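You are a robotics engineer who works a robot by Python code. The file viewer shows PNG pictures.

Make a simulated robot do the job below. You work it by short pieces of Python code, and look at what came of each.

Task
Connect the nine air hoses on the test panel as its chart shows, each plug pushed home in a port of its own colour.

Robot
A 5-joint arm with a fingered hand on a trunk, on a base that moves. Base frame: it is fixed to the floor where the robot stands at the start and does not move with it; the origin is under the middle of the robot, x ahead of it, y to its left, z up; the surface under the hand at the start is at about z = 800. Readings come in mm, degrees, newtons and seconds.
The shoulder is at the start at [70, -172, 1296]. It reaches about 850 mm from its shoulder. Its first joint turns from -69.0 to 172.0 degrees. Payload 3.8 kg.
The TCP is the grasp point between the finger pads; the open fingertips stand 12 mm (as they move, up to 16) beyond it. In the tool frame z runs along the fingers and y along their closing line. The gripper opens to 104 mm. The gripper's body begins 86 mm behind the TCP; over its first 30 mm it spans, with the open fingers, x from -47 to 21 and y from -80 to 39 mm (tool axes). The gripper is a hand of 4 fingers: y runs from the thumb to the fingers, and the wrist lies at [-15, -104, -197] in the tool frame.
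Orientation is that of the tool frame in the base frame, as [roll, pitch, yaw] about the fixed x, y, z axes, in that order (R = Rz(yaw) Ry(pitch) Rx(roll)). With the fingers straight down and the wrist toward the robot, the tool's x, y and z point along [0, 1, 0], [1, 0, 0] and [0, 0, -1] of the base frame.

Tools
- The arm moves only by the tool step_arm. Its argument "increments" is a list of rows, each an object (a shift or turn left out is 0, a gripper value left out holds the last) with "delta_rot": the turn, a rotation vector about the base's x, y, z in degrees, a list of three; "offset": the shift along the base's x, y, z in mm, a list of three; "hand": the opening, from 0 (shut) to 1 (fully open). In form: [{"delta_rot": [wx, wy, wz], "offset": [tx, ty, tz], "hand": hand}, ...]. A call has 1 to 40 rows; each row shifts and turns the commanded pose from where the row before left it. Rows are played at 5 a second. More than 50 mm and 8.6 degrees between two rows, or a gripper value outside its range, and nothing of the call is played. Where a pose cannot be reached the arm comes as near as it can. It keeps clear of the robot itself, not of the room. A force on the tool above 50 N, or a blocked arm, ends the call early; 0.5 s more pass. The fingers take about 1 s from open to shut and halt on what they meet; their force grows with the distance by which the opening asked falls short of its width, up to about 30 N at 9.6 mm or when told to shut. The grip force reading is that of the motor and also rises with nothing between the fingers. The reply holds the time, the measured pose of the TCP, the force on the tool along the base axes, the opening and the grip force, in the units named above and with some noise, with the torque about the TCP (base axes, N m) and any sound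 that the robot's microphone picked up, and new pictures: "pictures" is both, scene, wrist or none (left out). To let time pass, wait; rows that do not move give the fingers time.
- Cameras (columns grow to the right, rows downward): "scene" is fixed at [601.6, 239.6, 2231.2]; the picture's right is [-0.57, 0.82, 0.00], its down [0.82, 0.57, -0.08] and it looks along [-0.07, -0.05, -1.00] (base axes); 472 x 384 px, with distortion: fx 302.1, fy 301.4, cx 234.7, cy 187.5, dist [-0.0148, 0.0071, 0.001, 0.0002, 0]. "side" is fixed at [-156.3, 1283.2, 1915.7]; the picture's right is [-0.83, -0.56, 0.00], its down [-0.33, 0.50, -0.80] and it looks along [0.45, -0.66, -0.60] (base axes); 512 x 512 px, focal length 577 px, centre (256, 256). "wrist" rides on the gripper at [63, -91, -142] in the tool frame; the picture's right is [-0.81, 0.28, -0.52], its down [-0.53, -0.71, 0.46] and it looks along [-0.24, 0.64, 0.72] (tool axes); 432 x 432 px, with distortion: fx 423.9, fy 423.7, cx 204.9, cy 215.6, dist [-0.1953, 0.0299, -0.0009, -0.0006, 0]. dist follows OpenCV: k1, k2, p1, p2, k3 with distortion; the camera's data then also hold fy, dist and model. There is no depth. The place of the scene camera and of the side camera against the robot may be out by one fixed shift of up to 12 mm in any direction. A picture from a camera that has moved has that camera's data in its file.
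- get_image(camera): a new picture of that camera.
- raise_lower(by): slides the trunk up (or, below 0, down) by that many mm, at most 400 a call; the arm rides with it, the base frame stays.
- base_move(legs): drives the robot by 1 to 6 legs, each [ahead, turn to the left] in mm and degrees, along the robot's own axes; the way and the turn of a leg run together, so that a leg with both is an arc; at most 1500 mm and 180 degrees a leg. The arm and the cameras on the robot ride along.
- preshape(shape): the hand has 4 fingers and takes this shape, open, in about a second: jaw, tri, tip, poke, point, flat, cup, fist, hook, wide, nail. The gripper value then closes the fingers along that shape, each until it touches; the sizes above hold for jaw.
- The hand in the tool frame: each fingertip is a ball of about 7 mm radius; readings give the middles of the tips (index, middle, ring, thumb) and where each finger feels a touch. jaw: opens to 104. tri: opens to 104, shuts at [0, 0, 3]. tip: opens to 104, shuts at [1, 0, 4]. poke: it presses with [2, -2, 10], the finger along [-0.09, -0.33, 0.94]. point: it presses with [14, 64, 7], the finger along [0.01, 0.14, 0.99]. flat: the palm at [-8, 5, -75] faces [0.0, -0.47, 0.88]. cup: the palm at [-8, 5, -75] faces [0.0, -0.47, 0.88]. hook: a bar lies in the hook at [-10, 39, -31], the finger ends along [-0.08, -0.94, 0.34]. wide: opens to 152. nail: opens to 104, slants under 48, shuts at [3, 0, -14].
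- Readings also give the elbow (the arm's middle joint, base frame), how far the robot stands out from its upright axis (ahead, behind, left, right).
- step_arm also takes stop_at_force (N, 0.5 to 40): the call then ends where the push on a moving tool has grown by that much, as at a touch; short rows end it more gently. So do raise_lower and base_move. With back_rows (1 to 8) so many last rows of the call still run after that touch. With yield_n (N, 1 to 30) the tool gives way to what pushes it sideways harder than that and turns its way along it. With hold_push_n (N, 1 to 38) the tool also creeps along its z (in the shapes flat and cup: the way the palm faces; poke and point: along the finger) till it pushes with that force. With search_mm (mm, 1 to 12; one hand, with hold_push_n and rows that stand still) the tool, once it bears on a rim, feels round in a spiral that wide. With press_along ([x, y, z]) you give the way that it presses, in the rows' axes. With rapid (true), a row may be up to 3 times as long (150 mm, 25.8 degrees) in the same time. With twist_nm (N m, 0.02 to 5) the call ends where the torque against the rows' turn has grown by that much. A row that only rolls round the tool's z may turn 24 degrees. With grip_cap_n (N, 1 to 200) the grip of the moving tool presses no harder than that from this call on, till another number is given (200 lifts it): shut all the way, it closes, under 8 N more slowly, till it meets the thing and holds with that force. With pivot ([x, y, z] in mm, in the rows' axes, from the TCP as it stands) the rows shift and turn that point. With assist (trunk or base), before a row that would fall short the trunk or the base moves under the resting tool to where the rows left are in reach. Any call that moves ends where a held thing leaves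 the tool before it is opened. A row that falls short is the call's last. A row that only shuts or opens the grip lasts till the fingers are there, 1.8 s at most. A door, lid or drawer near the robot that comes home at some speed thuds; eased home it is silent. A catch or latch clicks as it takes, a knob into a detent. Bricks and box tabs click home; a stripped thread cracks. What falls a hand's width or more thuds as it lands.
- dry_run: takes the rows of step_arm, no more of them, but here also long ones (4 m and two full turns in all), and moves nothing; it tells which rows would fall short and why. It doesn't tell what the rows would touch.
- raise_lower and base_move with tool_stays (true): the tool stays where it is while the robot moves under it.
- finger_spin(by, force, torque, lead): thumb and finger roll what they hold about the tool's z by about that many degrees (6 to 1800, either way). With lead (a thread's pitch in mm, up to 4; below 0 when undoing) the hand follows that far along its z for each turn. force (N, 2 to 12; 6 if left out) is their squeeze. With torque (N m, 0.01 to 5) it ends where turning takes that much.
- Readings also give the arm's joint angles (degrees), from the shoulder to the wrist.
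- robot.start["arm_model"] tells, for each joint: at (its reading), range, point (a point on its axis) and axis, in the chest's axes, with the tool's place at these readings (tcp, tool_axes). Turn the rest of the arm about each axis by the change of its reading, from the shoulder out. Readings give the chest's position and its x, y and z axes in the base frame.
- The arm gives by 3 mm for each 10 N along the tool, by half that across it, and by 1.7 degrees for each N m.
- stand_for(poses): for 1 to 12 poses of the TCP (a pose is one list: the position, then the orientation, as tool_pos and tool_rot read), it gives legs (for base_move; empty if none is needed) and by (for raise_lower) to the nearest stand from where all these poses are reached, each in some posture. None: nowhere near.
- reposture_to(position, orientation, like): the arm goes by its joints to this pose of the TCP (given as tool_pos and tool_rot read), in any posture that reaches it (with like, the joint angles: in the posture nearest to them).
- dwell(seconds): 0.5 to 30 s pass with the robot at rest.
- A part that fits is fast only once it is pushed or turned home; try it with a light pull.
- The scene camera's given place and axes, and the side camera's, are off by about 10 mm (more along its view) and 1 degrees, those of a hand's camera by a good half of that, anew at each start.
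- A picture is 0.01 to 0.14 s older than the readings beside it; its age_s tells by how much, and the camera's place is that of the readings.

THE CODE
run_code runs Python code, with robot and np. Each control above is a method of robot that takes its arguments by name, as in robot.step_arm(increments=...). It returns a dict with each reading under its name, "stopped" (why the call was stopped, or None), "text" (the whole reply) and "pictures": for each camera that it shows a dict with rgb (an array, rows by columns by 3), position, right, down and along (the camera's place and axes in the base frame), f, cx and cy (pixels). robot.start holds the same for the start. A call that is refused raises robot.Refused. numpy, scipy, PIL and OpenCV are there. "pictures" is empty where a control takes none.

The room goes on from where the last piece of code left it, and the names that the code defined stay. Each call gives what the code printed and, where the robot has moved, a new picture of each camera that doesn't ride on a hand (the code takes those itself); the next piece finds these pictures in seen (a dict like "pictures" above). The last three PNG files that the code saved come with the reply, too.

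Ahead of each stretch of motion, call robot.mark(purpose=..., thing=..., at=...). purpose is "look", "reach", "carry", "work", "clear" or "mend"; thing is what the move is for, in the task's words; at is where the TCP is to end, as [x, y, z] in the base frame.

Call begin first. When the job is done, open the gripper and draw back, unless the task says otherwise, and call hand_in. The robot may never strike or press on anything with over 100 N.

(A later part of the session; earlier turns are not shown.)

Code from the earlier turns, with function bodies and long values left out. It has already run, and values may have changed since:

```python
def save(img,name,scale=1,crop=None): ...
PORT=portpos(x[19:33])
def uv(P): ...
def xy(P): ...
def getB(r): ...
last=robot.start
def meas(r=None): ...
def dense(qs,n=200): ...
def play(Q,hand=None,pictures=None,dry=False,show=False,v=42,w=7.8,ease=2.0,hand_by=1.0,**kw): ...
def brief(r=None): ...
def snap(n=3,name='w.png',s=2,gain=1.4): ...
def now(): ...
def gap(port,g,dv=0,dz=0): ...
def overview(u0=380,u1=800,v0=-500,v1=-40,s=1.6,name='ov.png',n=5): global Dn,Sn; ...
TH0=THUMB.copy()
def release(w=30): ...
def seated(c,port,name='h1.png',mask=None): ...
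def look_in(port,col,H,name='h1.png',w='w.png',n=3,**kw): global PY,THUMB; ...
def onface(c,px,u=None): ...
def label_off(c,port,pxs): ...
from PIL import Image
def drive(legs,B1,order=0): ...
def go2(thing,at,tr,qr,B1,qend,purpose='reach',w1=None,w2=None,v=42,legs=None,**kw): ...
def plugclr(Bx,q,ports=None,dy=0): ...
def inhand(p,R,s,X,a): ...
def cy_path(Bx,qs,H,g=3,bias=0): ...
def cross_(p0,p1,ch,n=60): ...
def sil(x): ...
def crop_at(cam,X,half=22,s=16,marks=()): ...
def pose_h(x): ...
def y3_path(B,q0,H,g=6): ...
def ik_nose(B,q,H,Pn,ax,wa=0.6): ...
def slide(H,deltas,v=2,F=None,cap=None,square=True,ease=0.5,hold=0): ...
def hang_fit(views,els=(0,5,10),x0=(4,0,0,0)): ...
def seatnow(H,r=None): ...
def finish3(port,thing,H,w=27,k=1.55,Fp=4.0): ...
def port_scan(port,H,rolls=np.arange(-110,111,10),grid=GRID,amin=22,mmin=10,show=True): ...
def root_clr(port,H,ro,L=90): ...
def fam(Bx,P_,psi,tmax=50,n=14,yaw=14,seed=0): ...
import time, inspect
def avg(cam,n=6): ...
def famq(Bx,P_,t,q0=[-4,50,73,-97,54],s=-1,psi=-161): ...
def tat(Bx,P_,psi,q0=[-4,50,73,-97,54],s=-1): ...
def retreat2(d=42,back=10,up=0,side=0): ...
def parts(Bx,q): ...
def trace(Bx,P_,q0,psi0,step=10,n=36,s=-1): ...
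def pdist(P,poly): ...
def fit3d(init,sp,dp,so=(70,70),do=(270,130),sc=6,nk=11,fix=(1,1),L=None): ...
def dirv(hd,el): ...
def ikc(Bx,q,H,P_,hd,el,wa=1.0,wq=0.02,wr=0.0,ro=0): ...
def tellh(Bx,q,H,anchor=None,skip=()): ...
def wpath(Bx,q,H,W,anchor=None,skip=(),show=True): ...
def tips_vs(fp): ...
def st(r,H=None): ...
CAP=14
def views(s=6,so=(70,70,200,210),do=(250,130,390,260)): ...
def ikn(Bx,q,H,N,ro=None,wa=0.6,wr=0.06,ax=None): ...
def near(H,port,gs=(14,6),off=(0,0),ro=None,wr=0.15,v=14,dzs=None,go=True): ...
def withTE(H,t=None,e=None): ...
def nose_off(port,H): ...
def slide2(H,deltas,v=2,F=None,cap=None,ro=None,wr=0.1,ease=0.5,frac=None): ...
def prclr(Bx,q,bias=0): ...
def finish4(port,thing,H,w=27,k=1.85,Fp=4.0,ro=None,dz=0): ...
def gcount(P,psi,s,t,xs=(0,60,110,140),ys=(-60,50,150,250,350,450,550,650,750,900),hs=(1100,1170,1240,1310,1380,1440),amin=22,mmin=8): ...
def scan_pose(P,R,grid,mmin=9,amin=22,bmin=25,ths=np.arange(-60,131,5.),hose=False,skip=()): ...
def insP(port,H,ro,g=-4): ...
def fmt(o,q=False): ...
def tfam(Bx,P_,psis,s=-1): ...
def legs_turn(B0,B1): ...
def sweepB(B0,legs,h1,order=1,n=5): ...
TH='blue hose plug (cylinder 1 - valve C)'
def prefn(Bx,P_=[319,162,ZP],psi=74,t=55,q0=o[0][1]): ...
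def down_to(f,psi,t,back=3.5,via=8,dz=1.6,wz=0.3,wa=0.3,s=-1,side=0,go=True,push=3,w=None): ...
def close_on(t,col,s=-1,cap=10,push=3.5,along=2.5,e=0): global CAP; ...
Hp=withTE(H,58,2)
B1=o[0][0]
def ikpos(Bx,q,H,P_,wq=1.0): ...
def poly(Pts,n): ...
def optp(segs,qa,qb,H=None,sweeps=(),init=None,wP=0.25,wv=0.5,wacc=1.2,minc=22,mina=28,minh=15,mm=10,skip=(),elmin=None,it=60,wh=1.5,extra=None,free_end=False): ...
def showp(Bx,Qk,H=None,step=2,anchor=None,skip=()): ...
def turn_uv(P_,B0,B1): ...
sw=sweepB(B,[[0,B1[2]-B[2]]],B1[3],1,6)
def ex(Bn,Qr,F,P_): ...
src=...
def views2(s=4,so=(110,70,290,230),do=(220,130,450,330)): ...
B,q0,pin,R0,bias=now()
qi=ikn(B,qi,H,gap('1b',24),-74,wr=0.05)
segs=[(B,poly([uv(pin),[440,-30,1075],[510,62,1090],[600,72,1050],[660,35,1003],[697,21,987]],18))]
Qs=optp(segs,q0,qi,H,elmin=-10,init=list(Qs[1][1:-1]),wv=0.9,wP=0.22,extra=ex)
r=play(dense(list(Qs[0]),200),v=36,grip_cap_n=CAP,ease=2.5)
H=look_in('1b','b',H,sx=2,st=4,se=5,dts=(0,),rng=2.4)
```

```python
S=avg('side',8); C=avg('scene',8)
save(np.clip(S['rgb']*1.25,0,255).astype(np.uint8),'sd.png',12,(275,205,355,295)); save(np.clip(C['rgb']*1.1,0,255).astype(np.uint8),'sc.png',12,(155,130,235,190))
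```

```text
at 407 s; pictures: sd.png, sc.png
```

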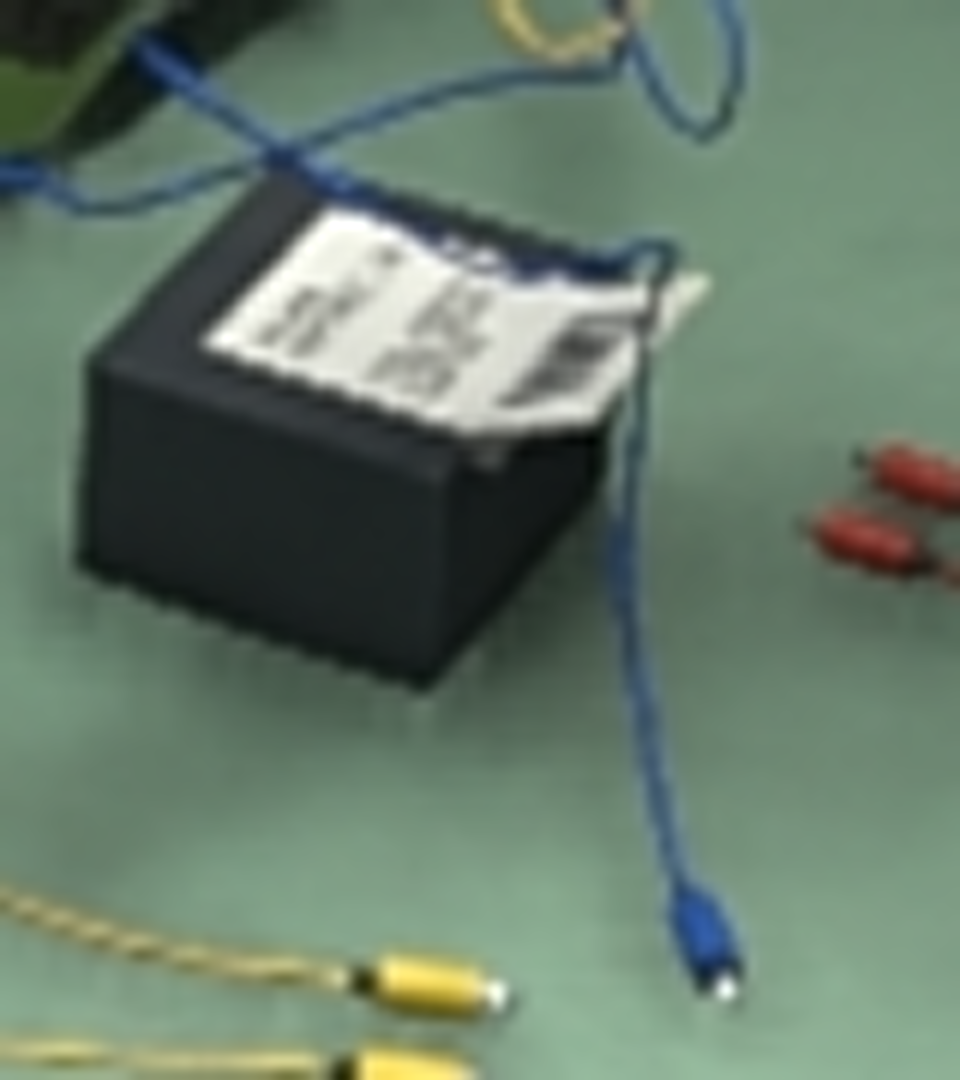

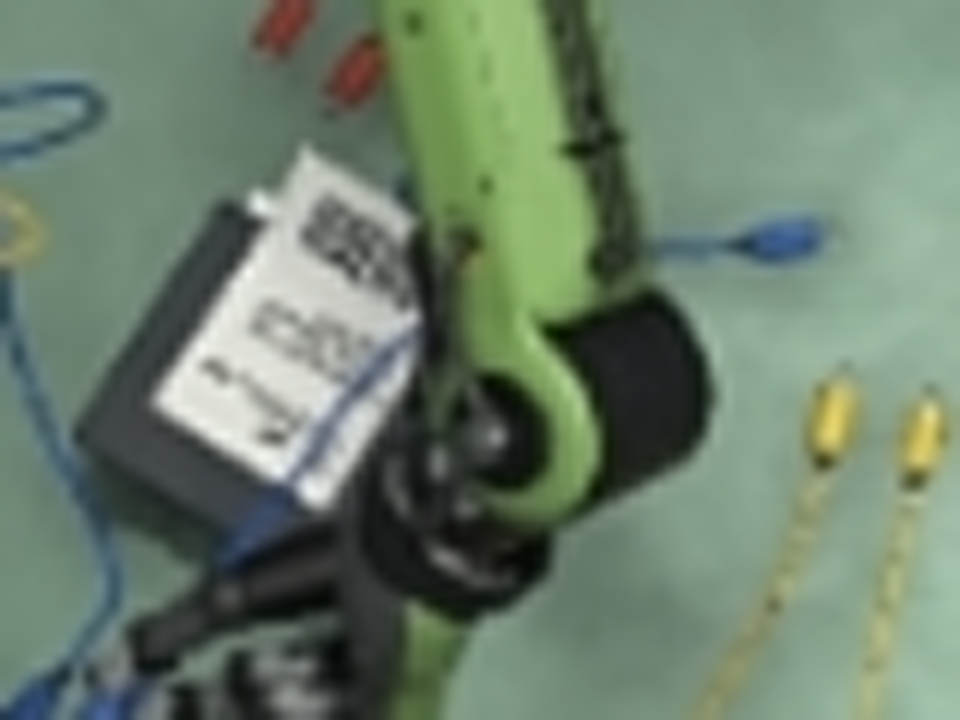

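```python
B,q0,pin,R0,bias=now()
segs=[(B,poly([[697,21,987],[655,40,1030],[615,90,1085],[600,160,1085]],12))]
qb=ikpos(B,q0,H,[600,160,1085]); print(tellh(B,qb,H))
Qs=optp(segs,q0,qb,H,elmin=-10,wv=0.9,wP=0.3,free_end=True); showp(B,Qs[0],H)
robot.mark(purpose='mend',thing=TH,at=[float(x) for x in xy([600,160,1085]).round(0)])
r=play(dense(list(Qs[0]),120),v=28,grip_cap_n=CAP); brief(); st(r,H)
def zoomP():
    S=avg('side',5); C=avg('scene',5)
    save(np.clip(S['rgb']*1.25,0,255).astype(np.uint8),'sd.png',8,(255,185,365,305)); save(np.clip(C['rgb']*1.1,0,255).astype(np.uint8),'sc.png',8,(145,120,255,210))
zoomP()
```

```text
[ 600.  160. 1085.] hd 17 el 10 roll -52 q [-17.  53. 114. -72. -53.] [109, 298, 85] {}
cost 252
   [698.  20. 987.] hd 1 el 6 roll -61 q [-12.  50.  77. -58. -54.] [23, 161, 85] {}
   [ 670.   32. 1013.] hd 2 el 6 roll -64 q [-15.  52.  88. -68. -53.] [51, 193, 85] {}
   [ 646.   47. 1042.] hd 3 el 7 roll -65 q [-18.  53.  97. -76. -52.] [75, 226, 85] {}
   [ 628.   71. 1069.] hd 5 el 8 roll -64 q [-18.  55. 105. -82. -52.] [91, 256, 85] {}
   [ 615.  102. 1085.] hd 7 el 9 roll -60 q [-17.  54. 110. -83. -52.] [95, 279, 85] {}
   [ 603.  138. 1088.] hd 10 el 9 roll -54 q [-15.  52. 112. -80. -52.] [106, 294, 85] {}
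   [ 598.  156. 1088.] hd 11 el 9 roll -51 q [-13.  50. 113. -79. -52.] [111, 300, 85] {}
t 410.5 tcp uv [ 590.4  159.4 1087.8] B [ -57.    51.3   57.7 1449.5] q [-13.7  50.6 113.4 -78.6 -51.4] F uv [ 0.9 -0.3 -0.1] w 9.2 gf 6.0 bias [ 0.2  0.9 -0.7] [-0.1  0.1  0.1] stopped None
t 410.5 F [0.9, -0.4, -0.1] w 9.2 gf 6.0 tips [1.9, 10.5, 4.0] [0.0, -13.9, 2.3] touch [[0.9, 6.1, 4.3], None, None, [0.5, -7.7, 3.0]] z 1087.0 [0.1 0.2]
at 411 s; pictures: scene, side, sd.png, sc.png
```

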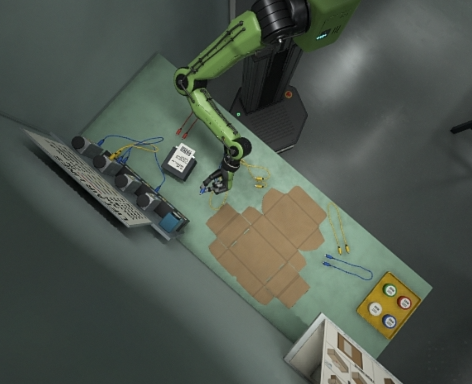

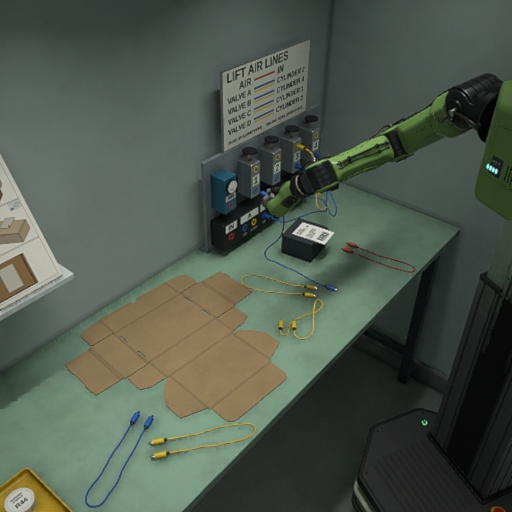

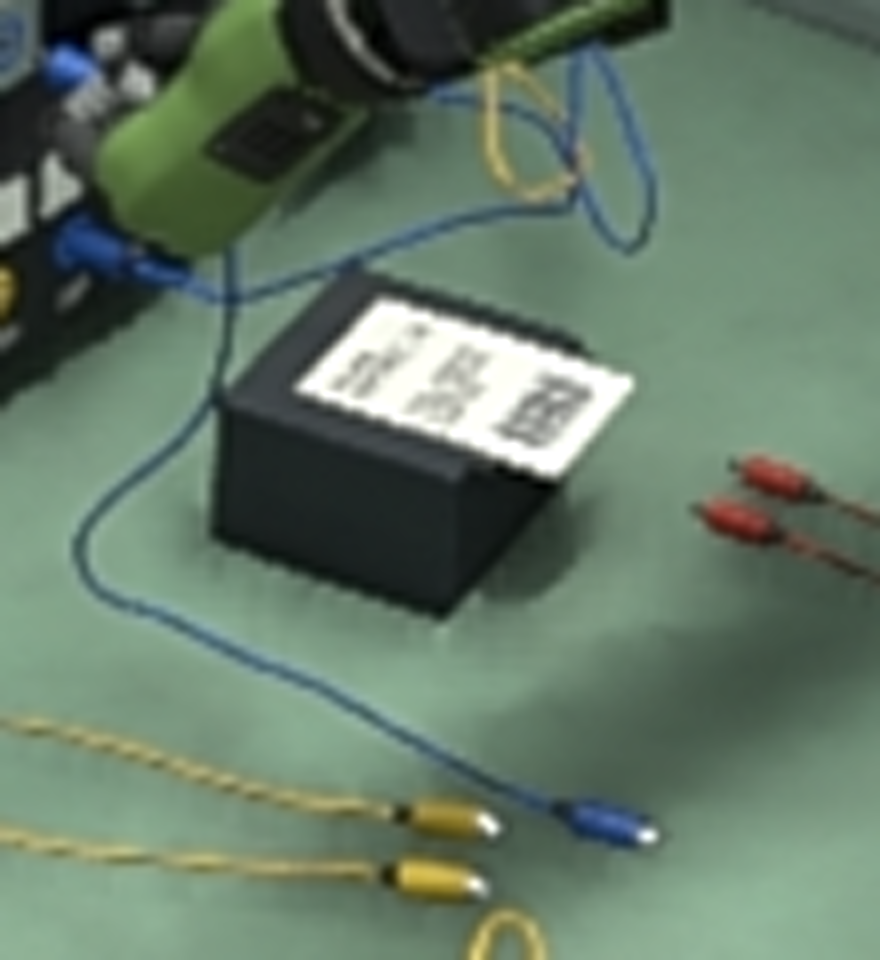

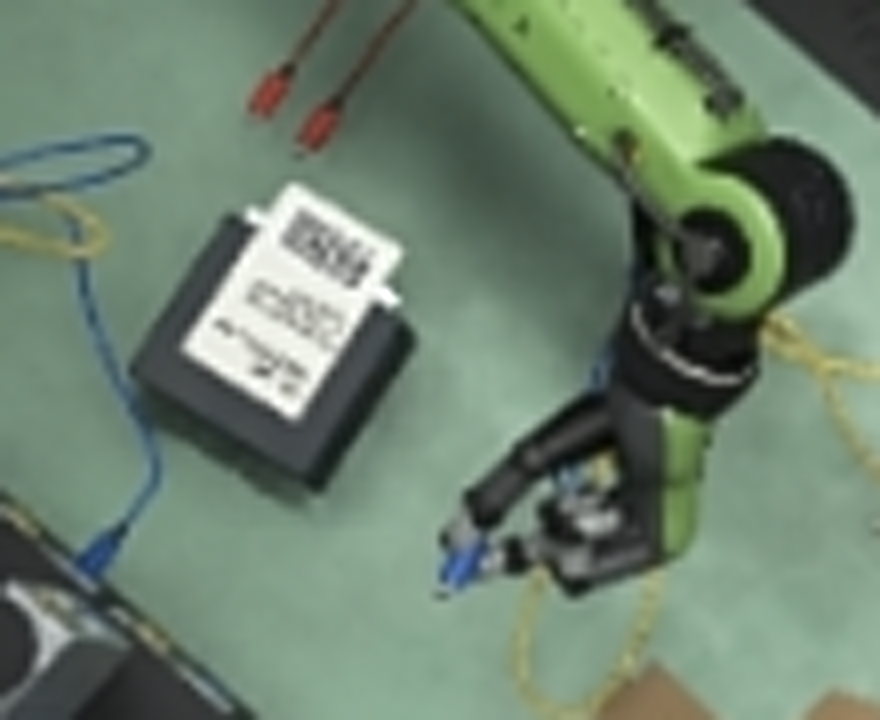

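```python
H=look_in(None,'b',H,sx=2,st=4,se=5,dts=(0,),rng=2.4)
B,q0,pin,R0,bias=now(); q24=ikn(B,qi,H,gap('1b',22),-66,wr=0.03); print(tellh(B,q24,H))
segs=[(B,poly([uv(pin),[632,125,1025],[672,62,993],[699,21,987]],12))]
Qs=optp(segs,q0,q24,H,elmin=-10,wv=0.9,wP=0.3); showp(B,Qs[0],H)
q6=ikn(B,q24,H,gap('1b',7,0.3,0.5)-np.array([-1,0.8,-1.5]),-66,wr=0.03); print(tellh(B,q6,H),plugclr(B,q6,['Bb']))
robot.mark(purpose='carry',thing=TH,at=[float(x) for x in gap('1b',31).round(0)])
r=play(dense(list(Qs[0])+[q6],160),v=30,grip_cap_n=CAP,ease=3); brief(); st(r,H)
H=look_in('1b','b',H,sx=2,st=4,se=5,dts=(0,),rng=2.4)
```

```text
in hand [-1.36 -0.79  7.93 51.43  2.29] sd [0.39 0.5  0.88 0.55 1.01] 65 69 0.28
rings {'IN': ([1.2, 1.4], 12.1, 48), 'AIR': ([1.3, 1.1], 11.73, 48), 'Ab': ([1.0, 1.3], 12.14, 37)}
plug centre from the tips middle: along 5.2, outward 1.2; tips apart 24.5 w 9.2 gf 6.0 [[0.9, 6.1, 4.3], None, None, [0.5, -7.7, 3.0]]
   e from the tips -0.3
[699.  21. 987.] hd -0 el 0 roll -74 q [ -2.  46.  70. -68. -69.] [22, 142, 85] {}
cost 222
   [ 598.  156. 1088.] hd 11 el 10 roll -51 q [-14.  51. 113. -79. -51.] [111, 301, 85] {}
   [ 612.  145. 1055.] hd 9 el 7 roll -53 q [-12.  47. 106. -76. -55.] [96, 272, 85] {}
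   [ 630.  127. 1028.] hd 7 el 5 roll -57 q [ -9.  46.  98. -73. -58.] [78, 241, 85] {}
   [ 649.  101. 1007.] hd 5 el 3 roll -62 q [ -8.  45.  90. -72. -61.] [64, 212, 85] {}
   [668.  69. 995.] hd 3 el 2 roll -67 q [ -6.  45.  82. -71. -64.] [59, 184, 85] {}
   [689.  37. 989.] hd 1 el 0 roll -72 q [ -3.  46.  74. -70. -68.] [33, 156, 85] {}
   [699.  21. 987.] hd -0 el 0 roll -74 q [ -2.  46.  70. -68. -69.] [22, 142, 85] {}
[715.  20. 989.] hd -0 el 0 roll -74 q [  1.  46.  66. -66. -72.] [6, 126, 85] {} {'face': 25.2}
t 413.4 tcp uv [708.3  23.4 989.3] B [ -56.8   51.7   57.7 1449.5] q [  1.2  46.3  65.6 -66.9 -72. ] F uv [ 0.4 -0.4 -0.6] w 9.3 gf 6.8 bias [ 0.2 -0.3 -0.5] [-0. -0. -0.] stopped None
t 413.4 F [0.4, -0.4, -0.6] w 9.3 gf 6.8 tips [0.8, 9.9, 4.2] [1.4, -14.3, 3.2] touch [[1.3, 6.0, 2.7], None, None, [1.1, -8.0, 2.9]] z 988.9 [-0.5  1.2]
in hand [-0.88 -0.71  8.31 52.45  0.79] sd [0.39 0.5  0.86 0.68 0.86] 57 57 0.21
rings {'Ay': ([-0.2, 1.3], 11.96, 48), 'By': ([0.1, 0.9], 12.04, 37)}
plug centre from the tips middle: along 4.9, outward 1.2; tips apart 24.2 w 9.3 gf 6.8 [[1.3, 6.0, 2.7], None, None, [1.1, -8.0, 2.9]]
   e from the tips -2.7
nose-port uv [-6.9 -2.7  2.5] axis off deg [-1.8  0.9]
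at 414 s; pictures: scene, side, w.png, h1.png
```

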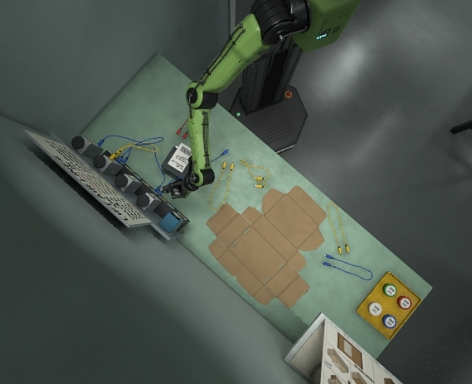

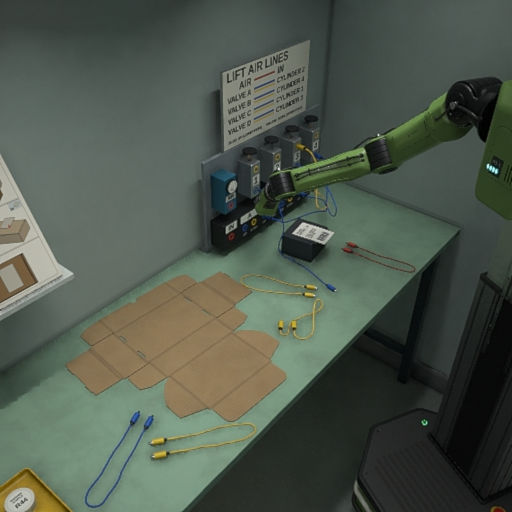

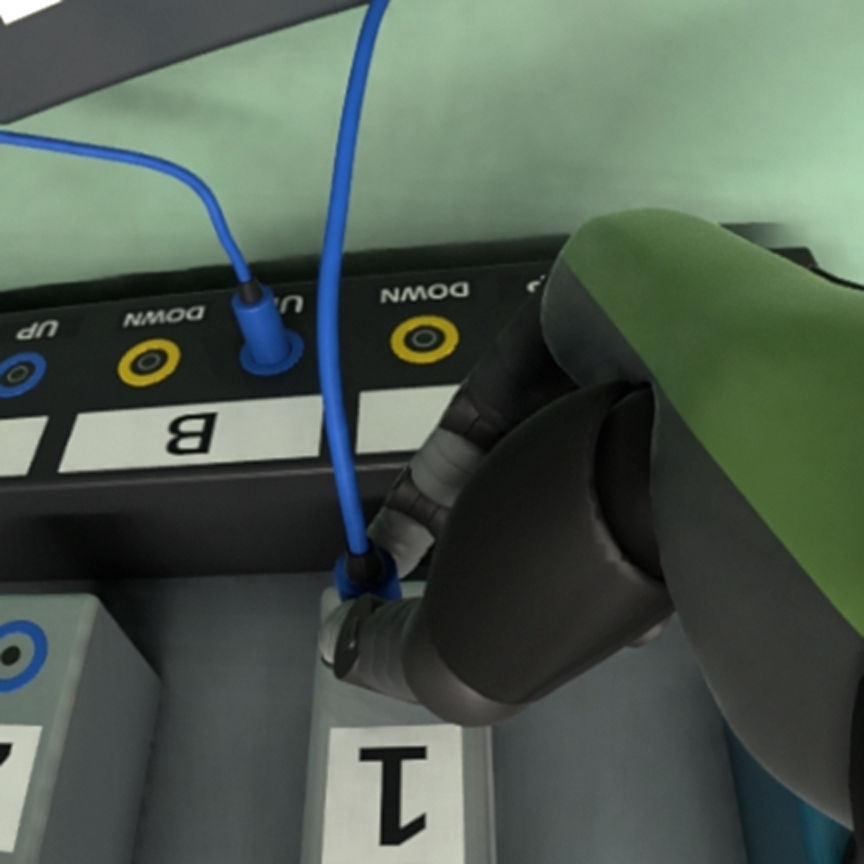

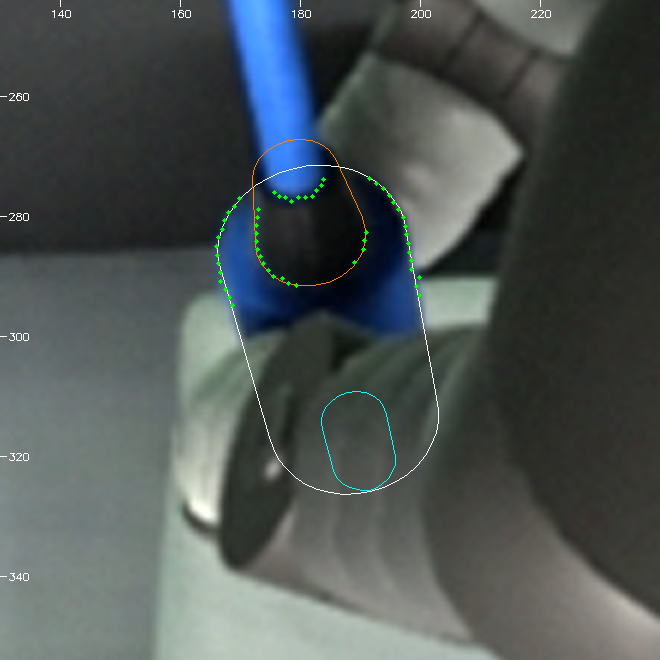

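```python
c=snap(3,gain=1.6)
try: print(label_off(c,'1b',[(328,728),(461,726)]))
except Exception as e: print(e)
d=nose_off('1b',H)-[0,0.0,1.0]; print(d)
robot.mark(purpose='work',thing=TH,at=[float(x) for x in gap('1b',18).round(0)])
r=slide2(H,[(-d[0]-3,-d[1],-d[2]),(-d[0]+5,-d[1],-d[2])],v=3,F=5,cap=14,wr=0.03)
print(nose_off('1b',H)); Hx=look_in('1b','b',H,n=2,sx=2,st=4,se=4,dts=(0,),rng=2.4)
```

```text
OpenCV(4.12.0) /io/opencv/modules/imgproc/src/cornersubpix.cpp:99: error: (-215:Assertion failed) Rect(0, 0, src.cols, src.rows).contains(cT) in function 'cornerSubPix'

[-5.92 -2.68  1.55]
t 415.1 tcp uv [717.5  25.7 987.2] B [ -57.2   51.3   57.7 1449.4] q [  3.3  45.9  62.3 -64.6 -75.7] F uv [-4.   1.3 -1.5] w 8.6 gf 11.1 bias [-0.1 -0.2  0.3] [-0.  -0.1  0. ] stopped None
   heard None
t 415.1 F [-3.9, 1.7, -1.5] w 8.6 gf 11.1 tips [0.8, 11.1, 4.4] [0.6, -13.1, 1.7] touch [[0.4, 5.8, 3.1], None, None, [0.3, -8.1, 2.5]] z 986.5 [-0.4  2. ]
[ 3.44  0.58 -0.23]
in hand [-0.48 -0.48  7.1  56.22  2.8 ] sd [0.4  0.5  0.86 0.69 0.94] 58 59 0.25
rings {'Ay': ([-0.1, 0.4], 11.91, 48), 'By': ([-0.1, 0.3], 12.15, 40)}
plug centre from the tips middle: along 4.0, outward 1.3; tips apart 24.4 w 8.6 gf 11.1 [[0.4, 5.8, 3.1], None, None, [0.3, -8.1, 2.5]]
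   e from the tips -5.0
nose-port uv [ 1.2 -0.1 -1.4] axis off deg [-3.  -2.9]
at 415 s; pictures: scene, side, w.png, h1.png
```

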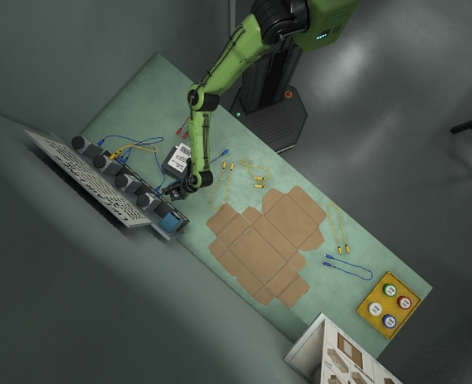

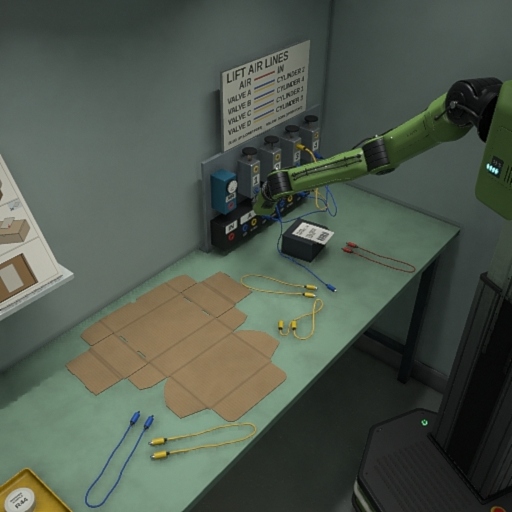

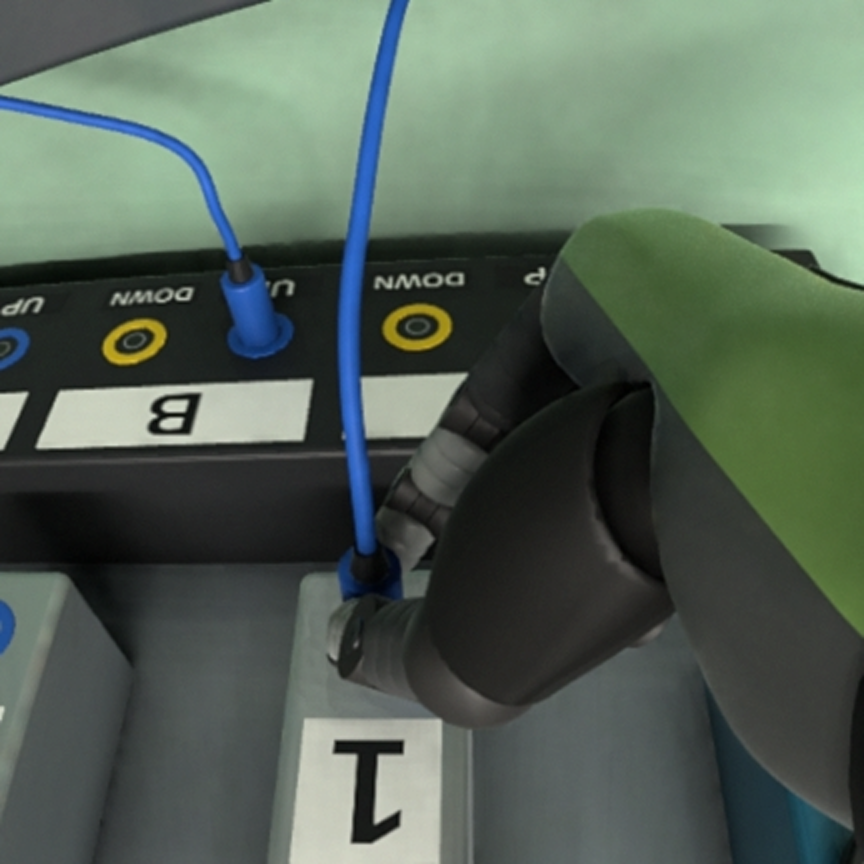

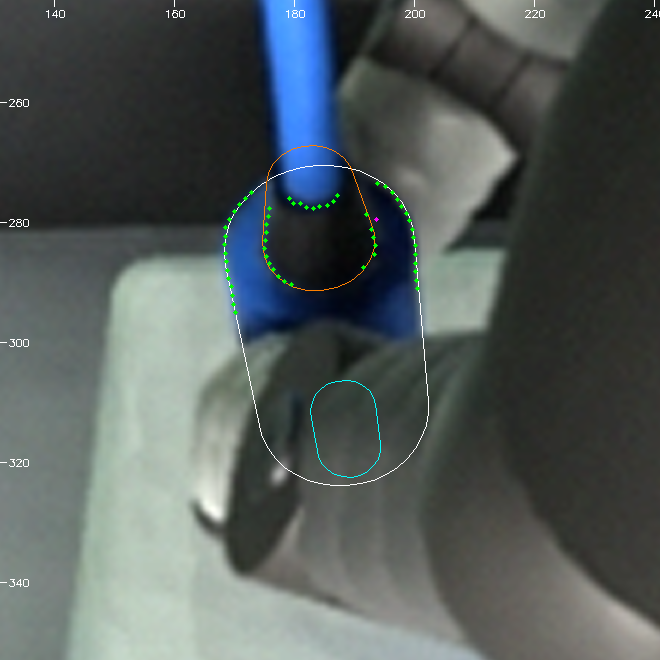

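```python
c=snap(3,gain=1.6)
try: print(label_off(c,'1b',[(152,359.3),(220.3,359)]))
except Exception as e: print(e)
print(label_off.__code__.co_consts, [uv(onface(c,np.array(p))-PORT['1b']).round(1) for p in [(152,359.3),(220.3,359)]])
```

```text
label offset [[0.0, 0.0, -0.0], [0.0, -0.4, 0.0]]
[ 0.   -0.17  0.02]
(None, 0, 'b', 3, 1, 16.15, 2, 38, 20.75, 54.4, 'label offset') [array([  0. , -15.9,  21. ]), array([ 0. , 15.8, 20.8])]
at 415 s; pictures: w.png
```

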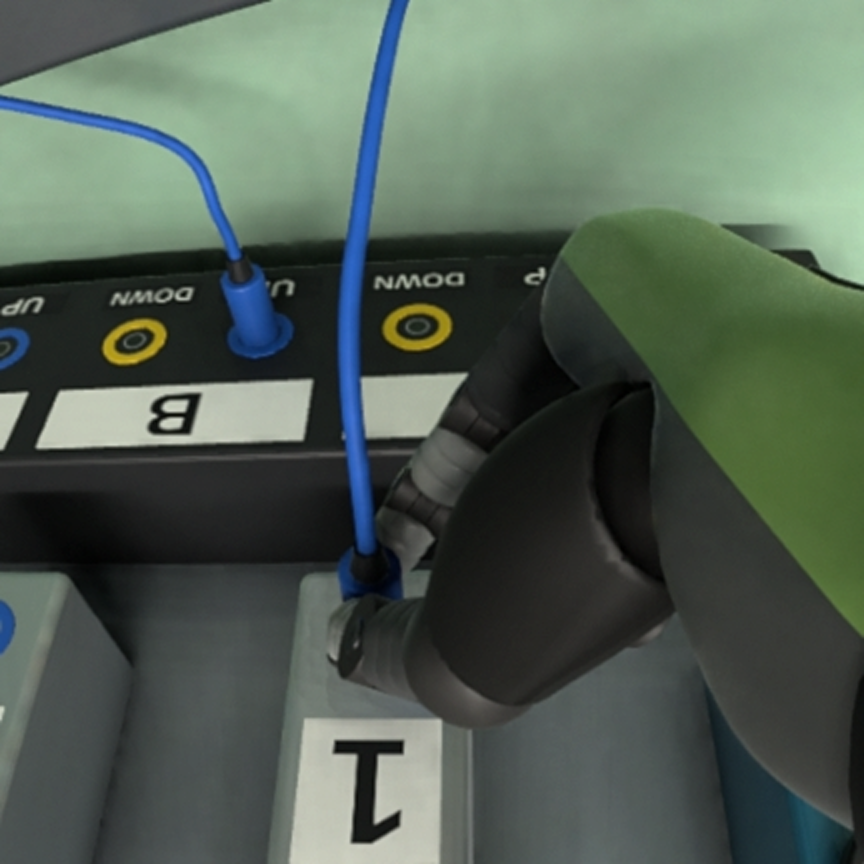

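```python
H=Hx
r=slide2(H,[(3,-0.3,0.3),(14,-0.5,0.5)],v=2.4,F=17,cap=24,wr=0.05,frac=(0.3,0.6))
print(nose_off('1b',H)); c=snap(2,gain=1.6)
```

```text
t 416.9 tcp uv [724.7  25.4 986.6] B [ -59.6   52.4   57.7 1448.2] q [  2.8  46.5  60.9 -60.2 -74.9] F uv [-13.2  -0.3  -1.8] w 7.3 gf 24.1 bias [-0.5  0.3  2.3] [ 0.1 -0.1  0. ] stopped None
   heard snap
t 416.9 F [-13.2, 1.0, -1.8] w 7.3 gf 24.1 tips [1.2, 9.2, 4.1] [0.7, -12.3, 1.3] touch [[0.9, 5.9, 3.1], None, None, [2.1, -8.0, 2.3]] z 985.2 [0.5 2. ]
[ 9.77  0.19 -2.09]
at 417 s; pictures: scene, side, w.png
```

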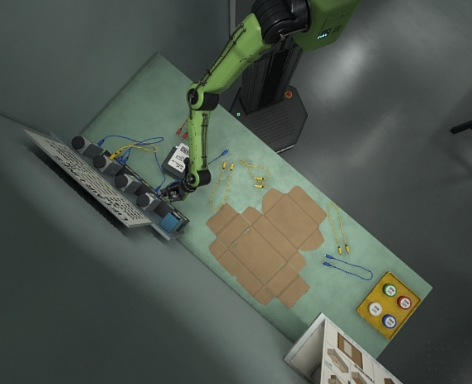

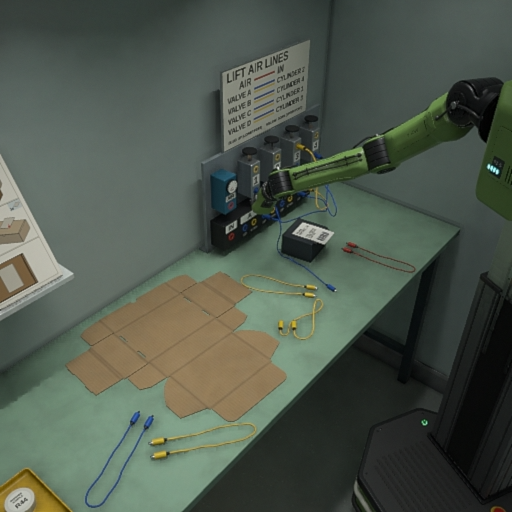

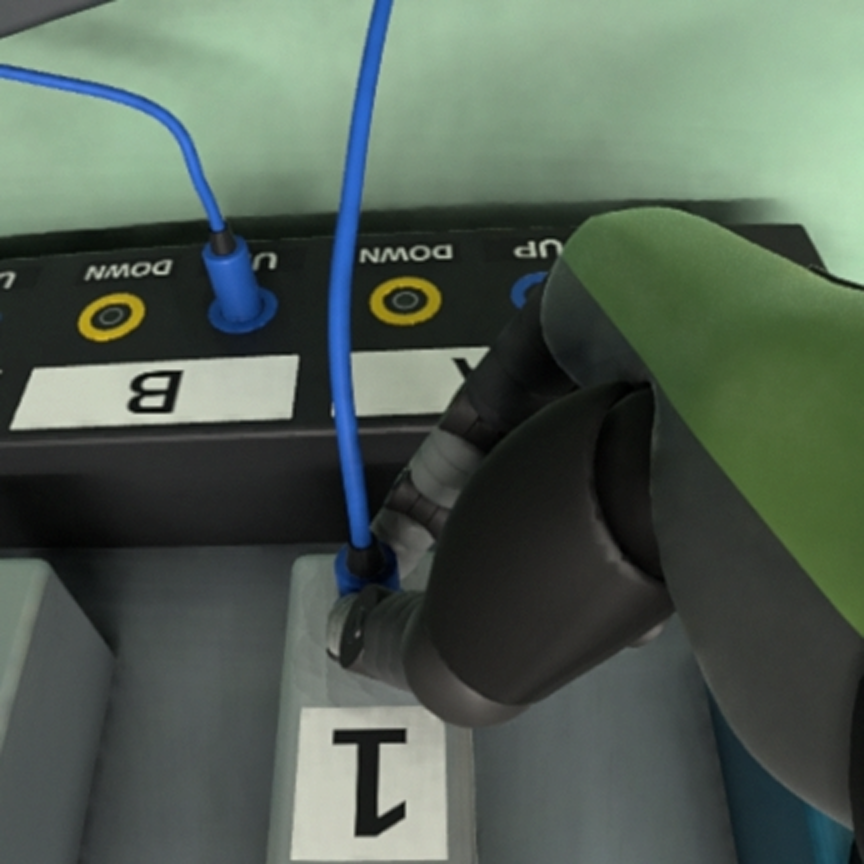

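```python
finish4('1b',TH,H)
overview(300,780,-150,300,2.0)
S=avg('side',5); save(np.clip(S['rgb']*1.5,0,255).astype(np.uint8),'sd.png',6,(230,140,380,310))
```

```text
t 418.0 tcp uv [724.2  25.8 987. ] B [ -57.5   51.6   57.7 1449.7] q [  1.5  46.8  62.8 -60.8 -74. ] F uv [ 0.3 -0.2 -1.6] w 6.2 gf 10.7 bias [ 0.1  0.9 -0.8] [ 0.   0.1 -0.1] stopped None
   heard None
t 418.0 F [0.3, -0.2, -1.6] w 6.2 gf 10.7 tips [1.2, 9.2, 4.1] [-0.3, -13.5, 3.2] touch [[1.3, 5.8, 5.5], None, None, [1.5, -9.0, 2.8]] z 986.7 [ 1.1 -0.1]
t 418.9 tcp uv [723.   24.1 987.4] B [ -57.2   51.5   57.7 1449.7] q [  0.9  46.9  63.6 -61.2 -73.5] F uv [ 2.  -1.5 -1. ] w 7.2 gf 23.9 bias [ 0.7 -0.4 -0.7] [-0.   0.1 -0.1] stopped None
   heard None
t 418.9 F [1.8, -1.7, -1.0] w 7.2 gf 23.9 tips [1.2, 9.2, 4.1] [-3.3, -11.8, 1.3] touch [[0.3, 5.7, 4.8], None, None, [-2.0, -8.3, 3.3]] z 987.0 [ 0.9 -0.2]
pull 2.0
PULL TOO LIGHT
at 419 s; pictures: scene, side, w.png, ov.png, sd.png
```

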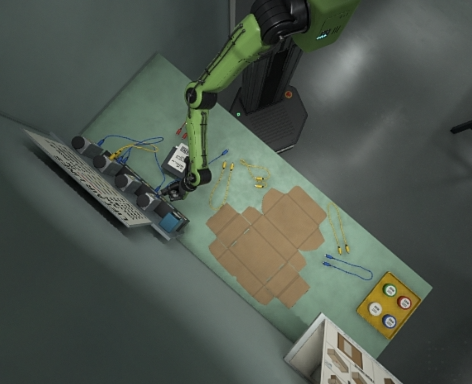

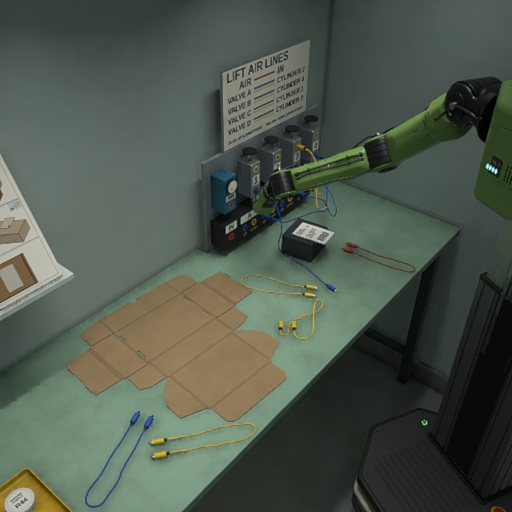

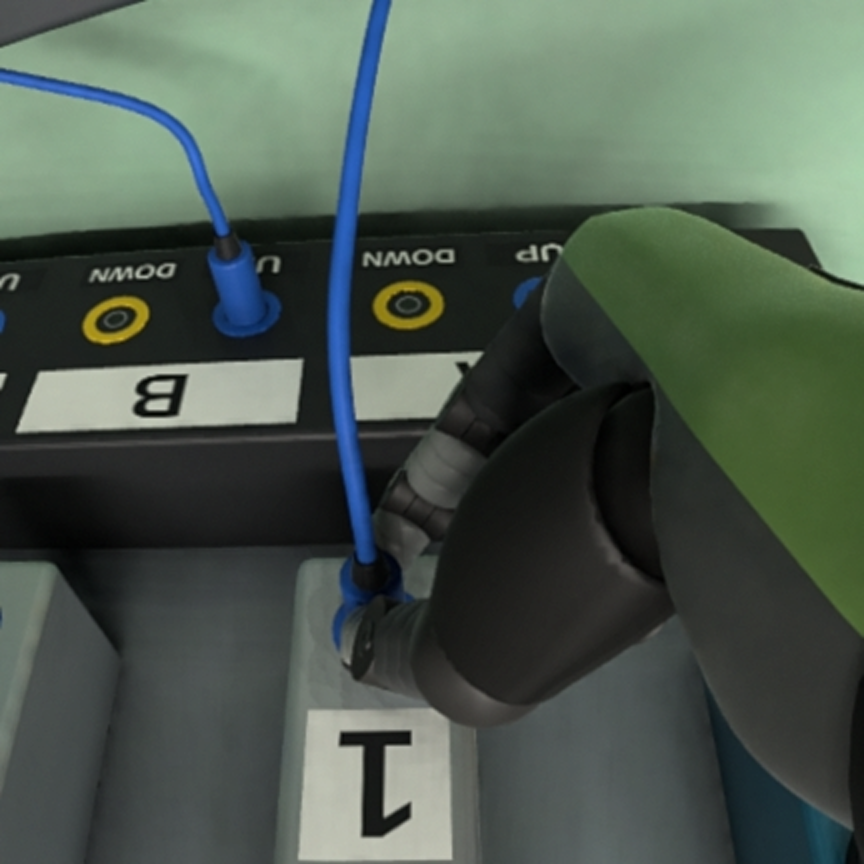

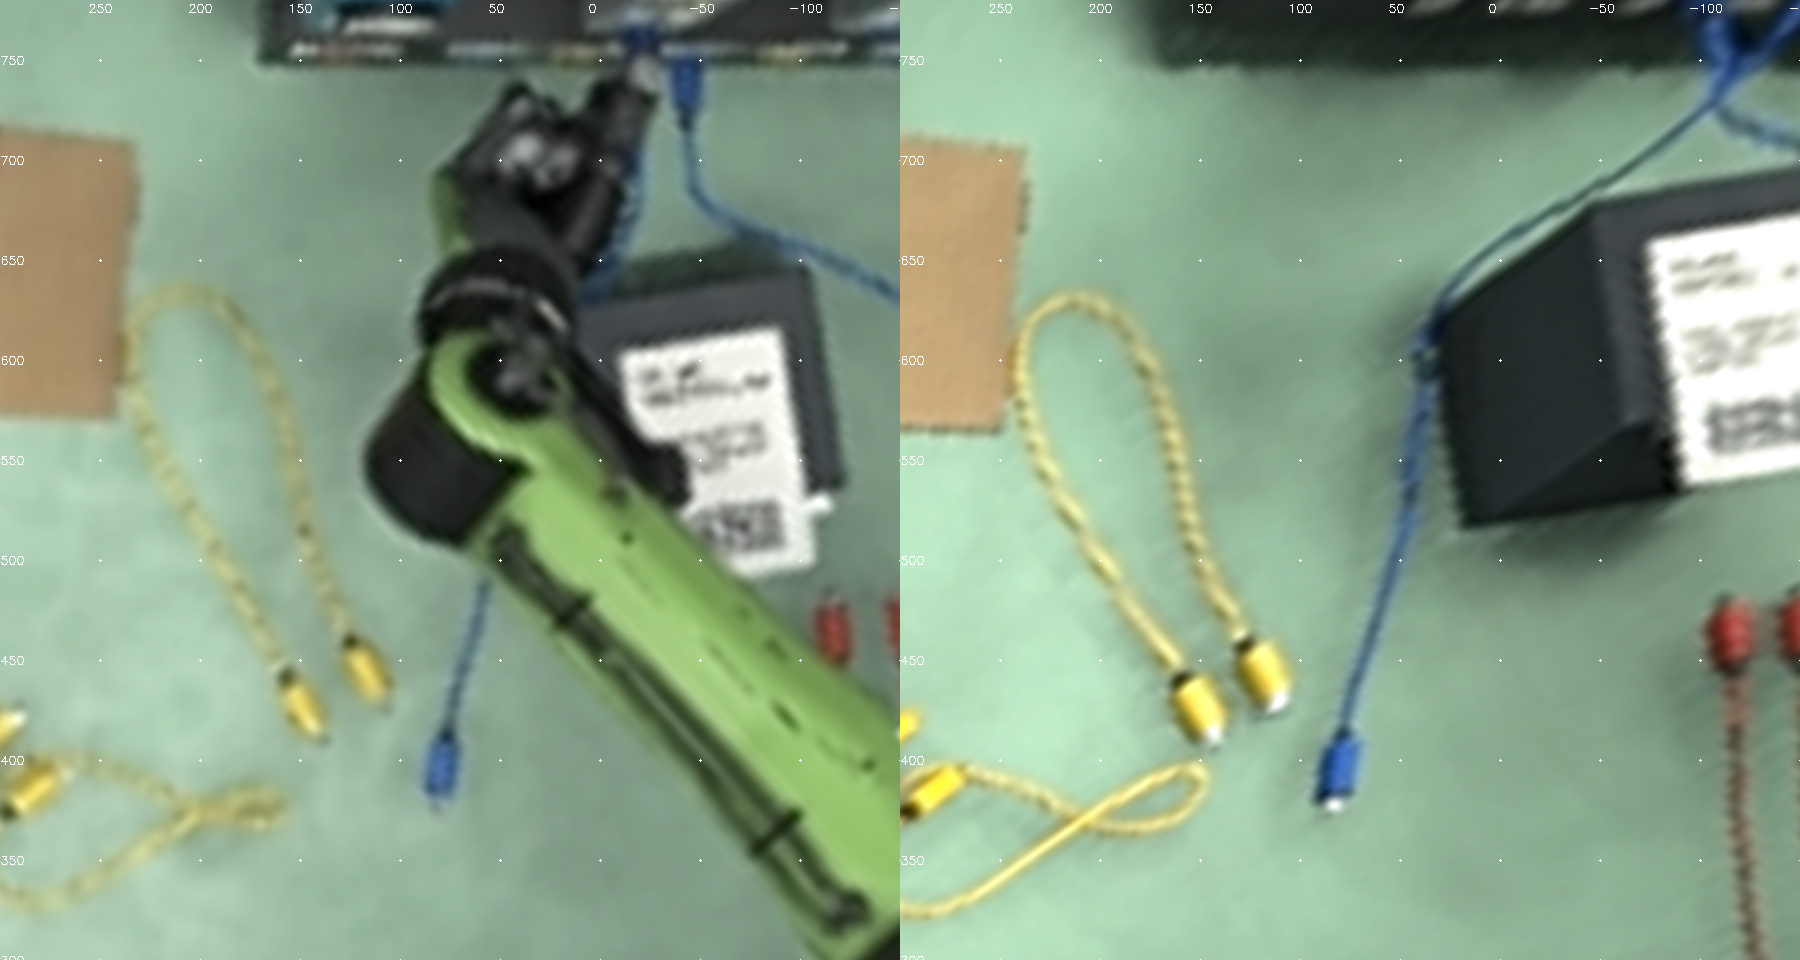

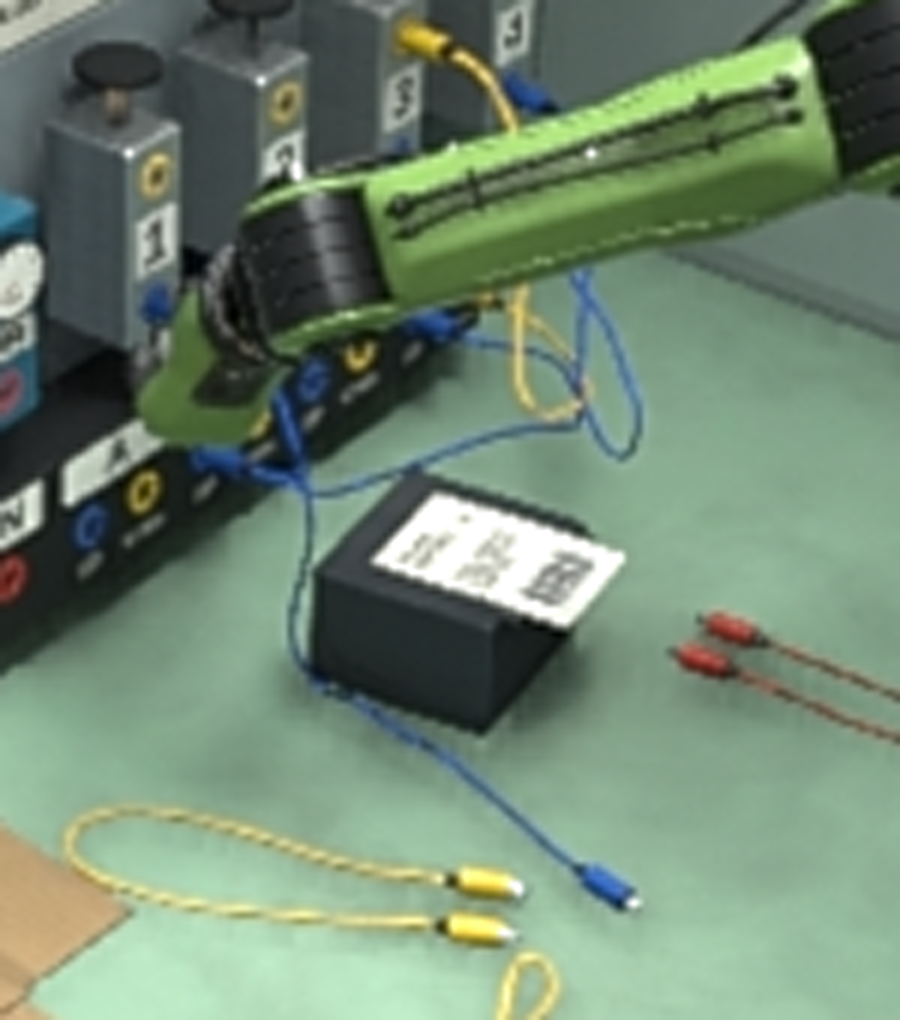

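```python
r=slide2(H,[(-1.5,0,0)],v=2,wr=0.3,frac=(0,)); print(uv(r['ft_force']))
robot.mark(purpose='clear',thing=TH,at=[float(v) for v in (meas()[0]-meas()[1][:,2]*42).round(0)]); release(27); c=snap(4,gain=1.5)
seated(c,'1b',mask=TH0+[-6,22])
```

```text
t 419.7 tcp uv [722.7  24.  987.2] B [ -56.1   51.6   57.7 1448.6] q [  0.7  47.   63.9 -61.3 -73.3] F uv [ 5.2 -1.7 -0.8] w 5.2 gf 24.4 bias [-0.5 -0.5 -0.6] [ 0.   0.1 -0. ] stopped None
   heard None
t 419.7 F [5.0, -2.2, -0.8] w 5.2 gf 24.4 tips [1.2, 9.2, 4.1] [-3.3, -11.8, 1.3] touch [[1.0, 6.4, 5.8], None, None, [-1.7, -6.5, 3.1]] z 986.8 [ 1.6 -0.2]
[ 5.19 -1.7  -0.8 ]
1b depth, dv, dz, angles (array([ 8.6,  0.5, -0.1,  0.7, -0.7]), array([0.9, 0.1, 0.5, 0.4, 0.9]), 75, 76)
at 422 s; pictures: scene, side, w.png, h1.png
```

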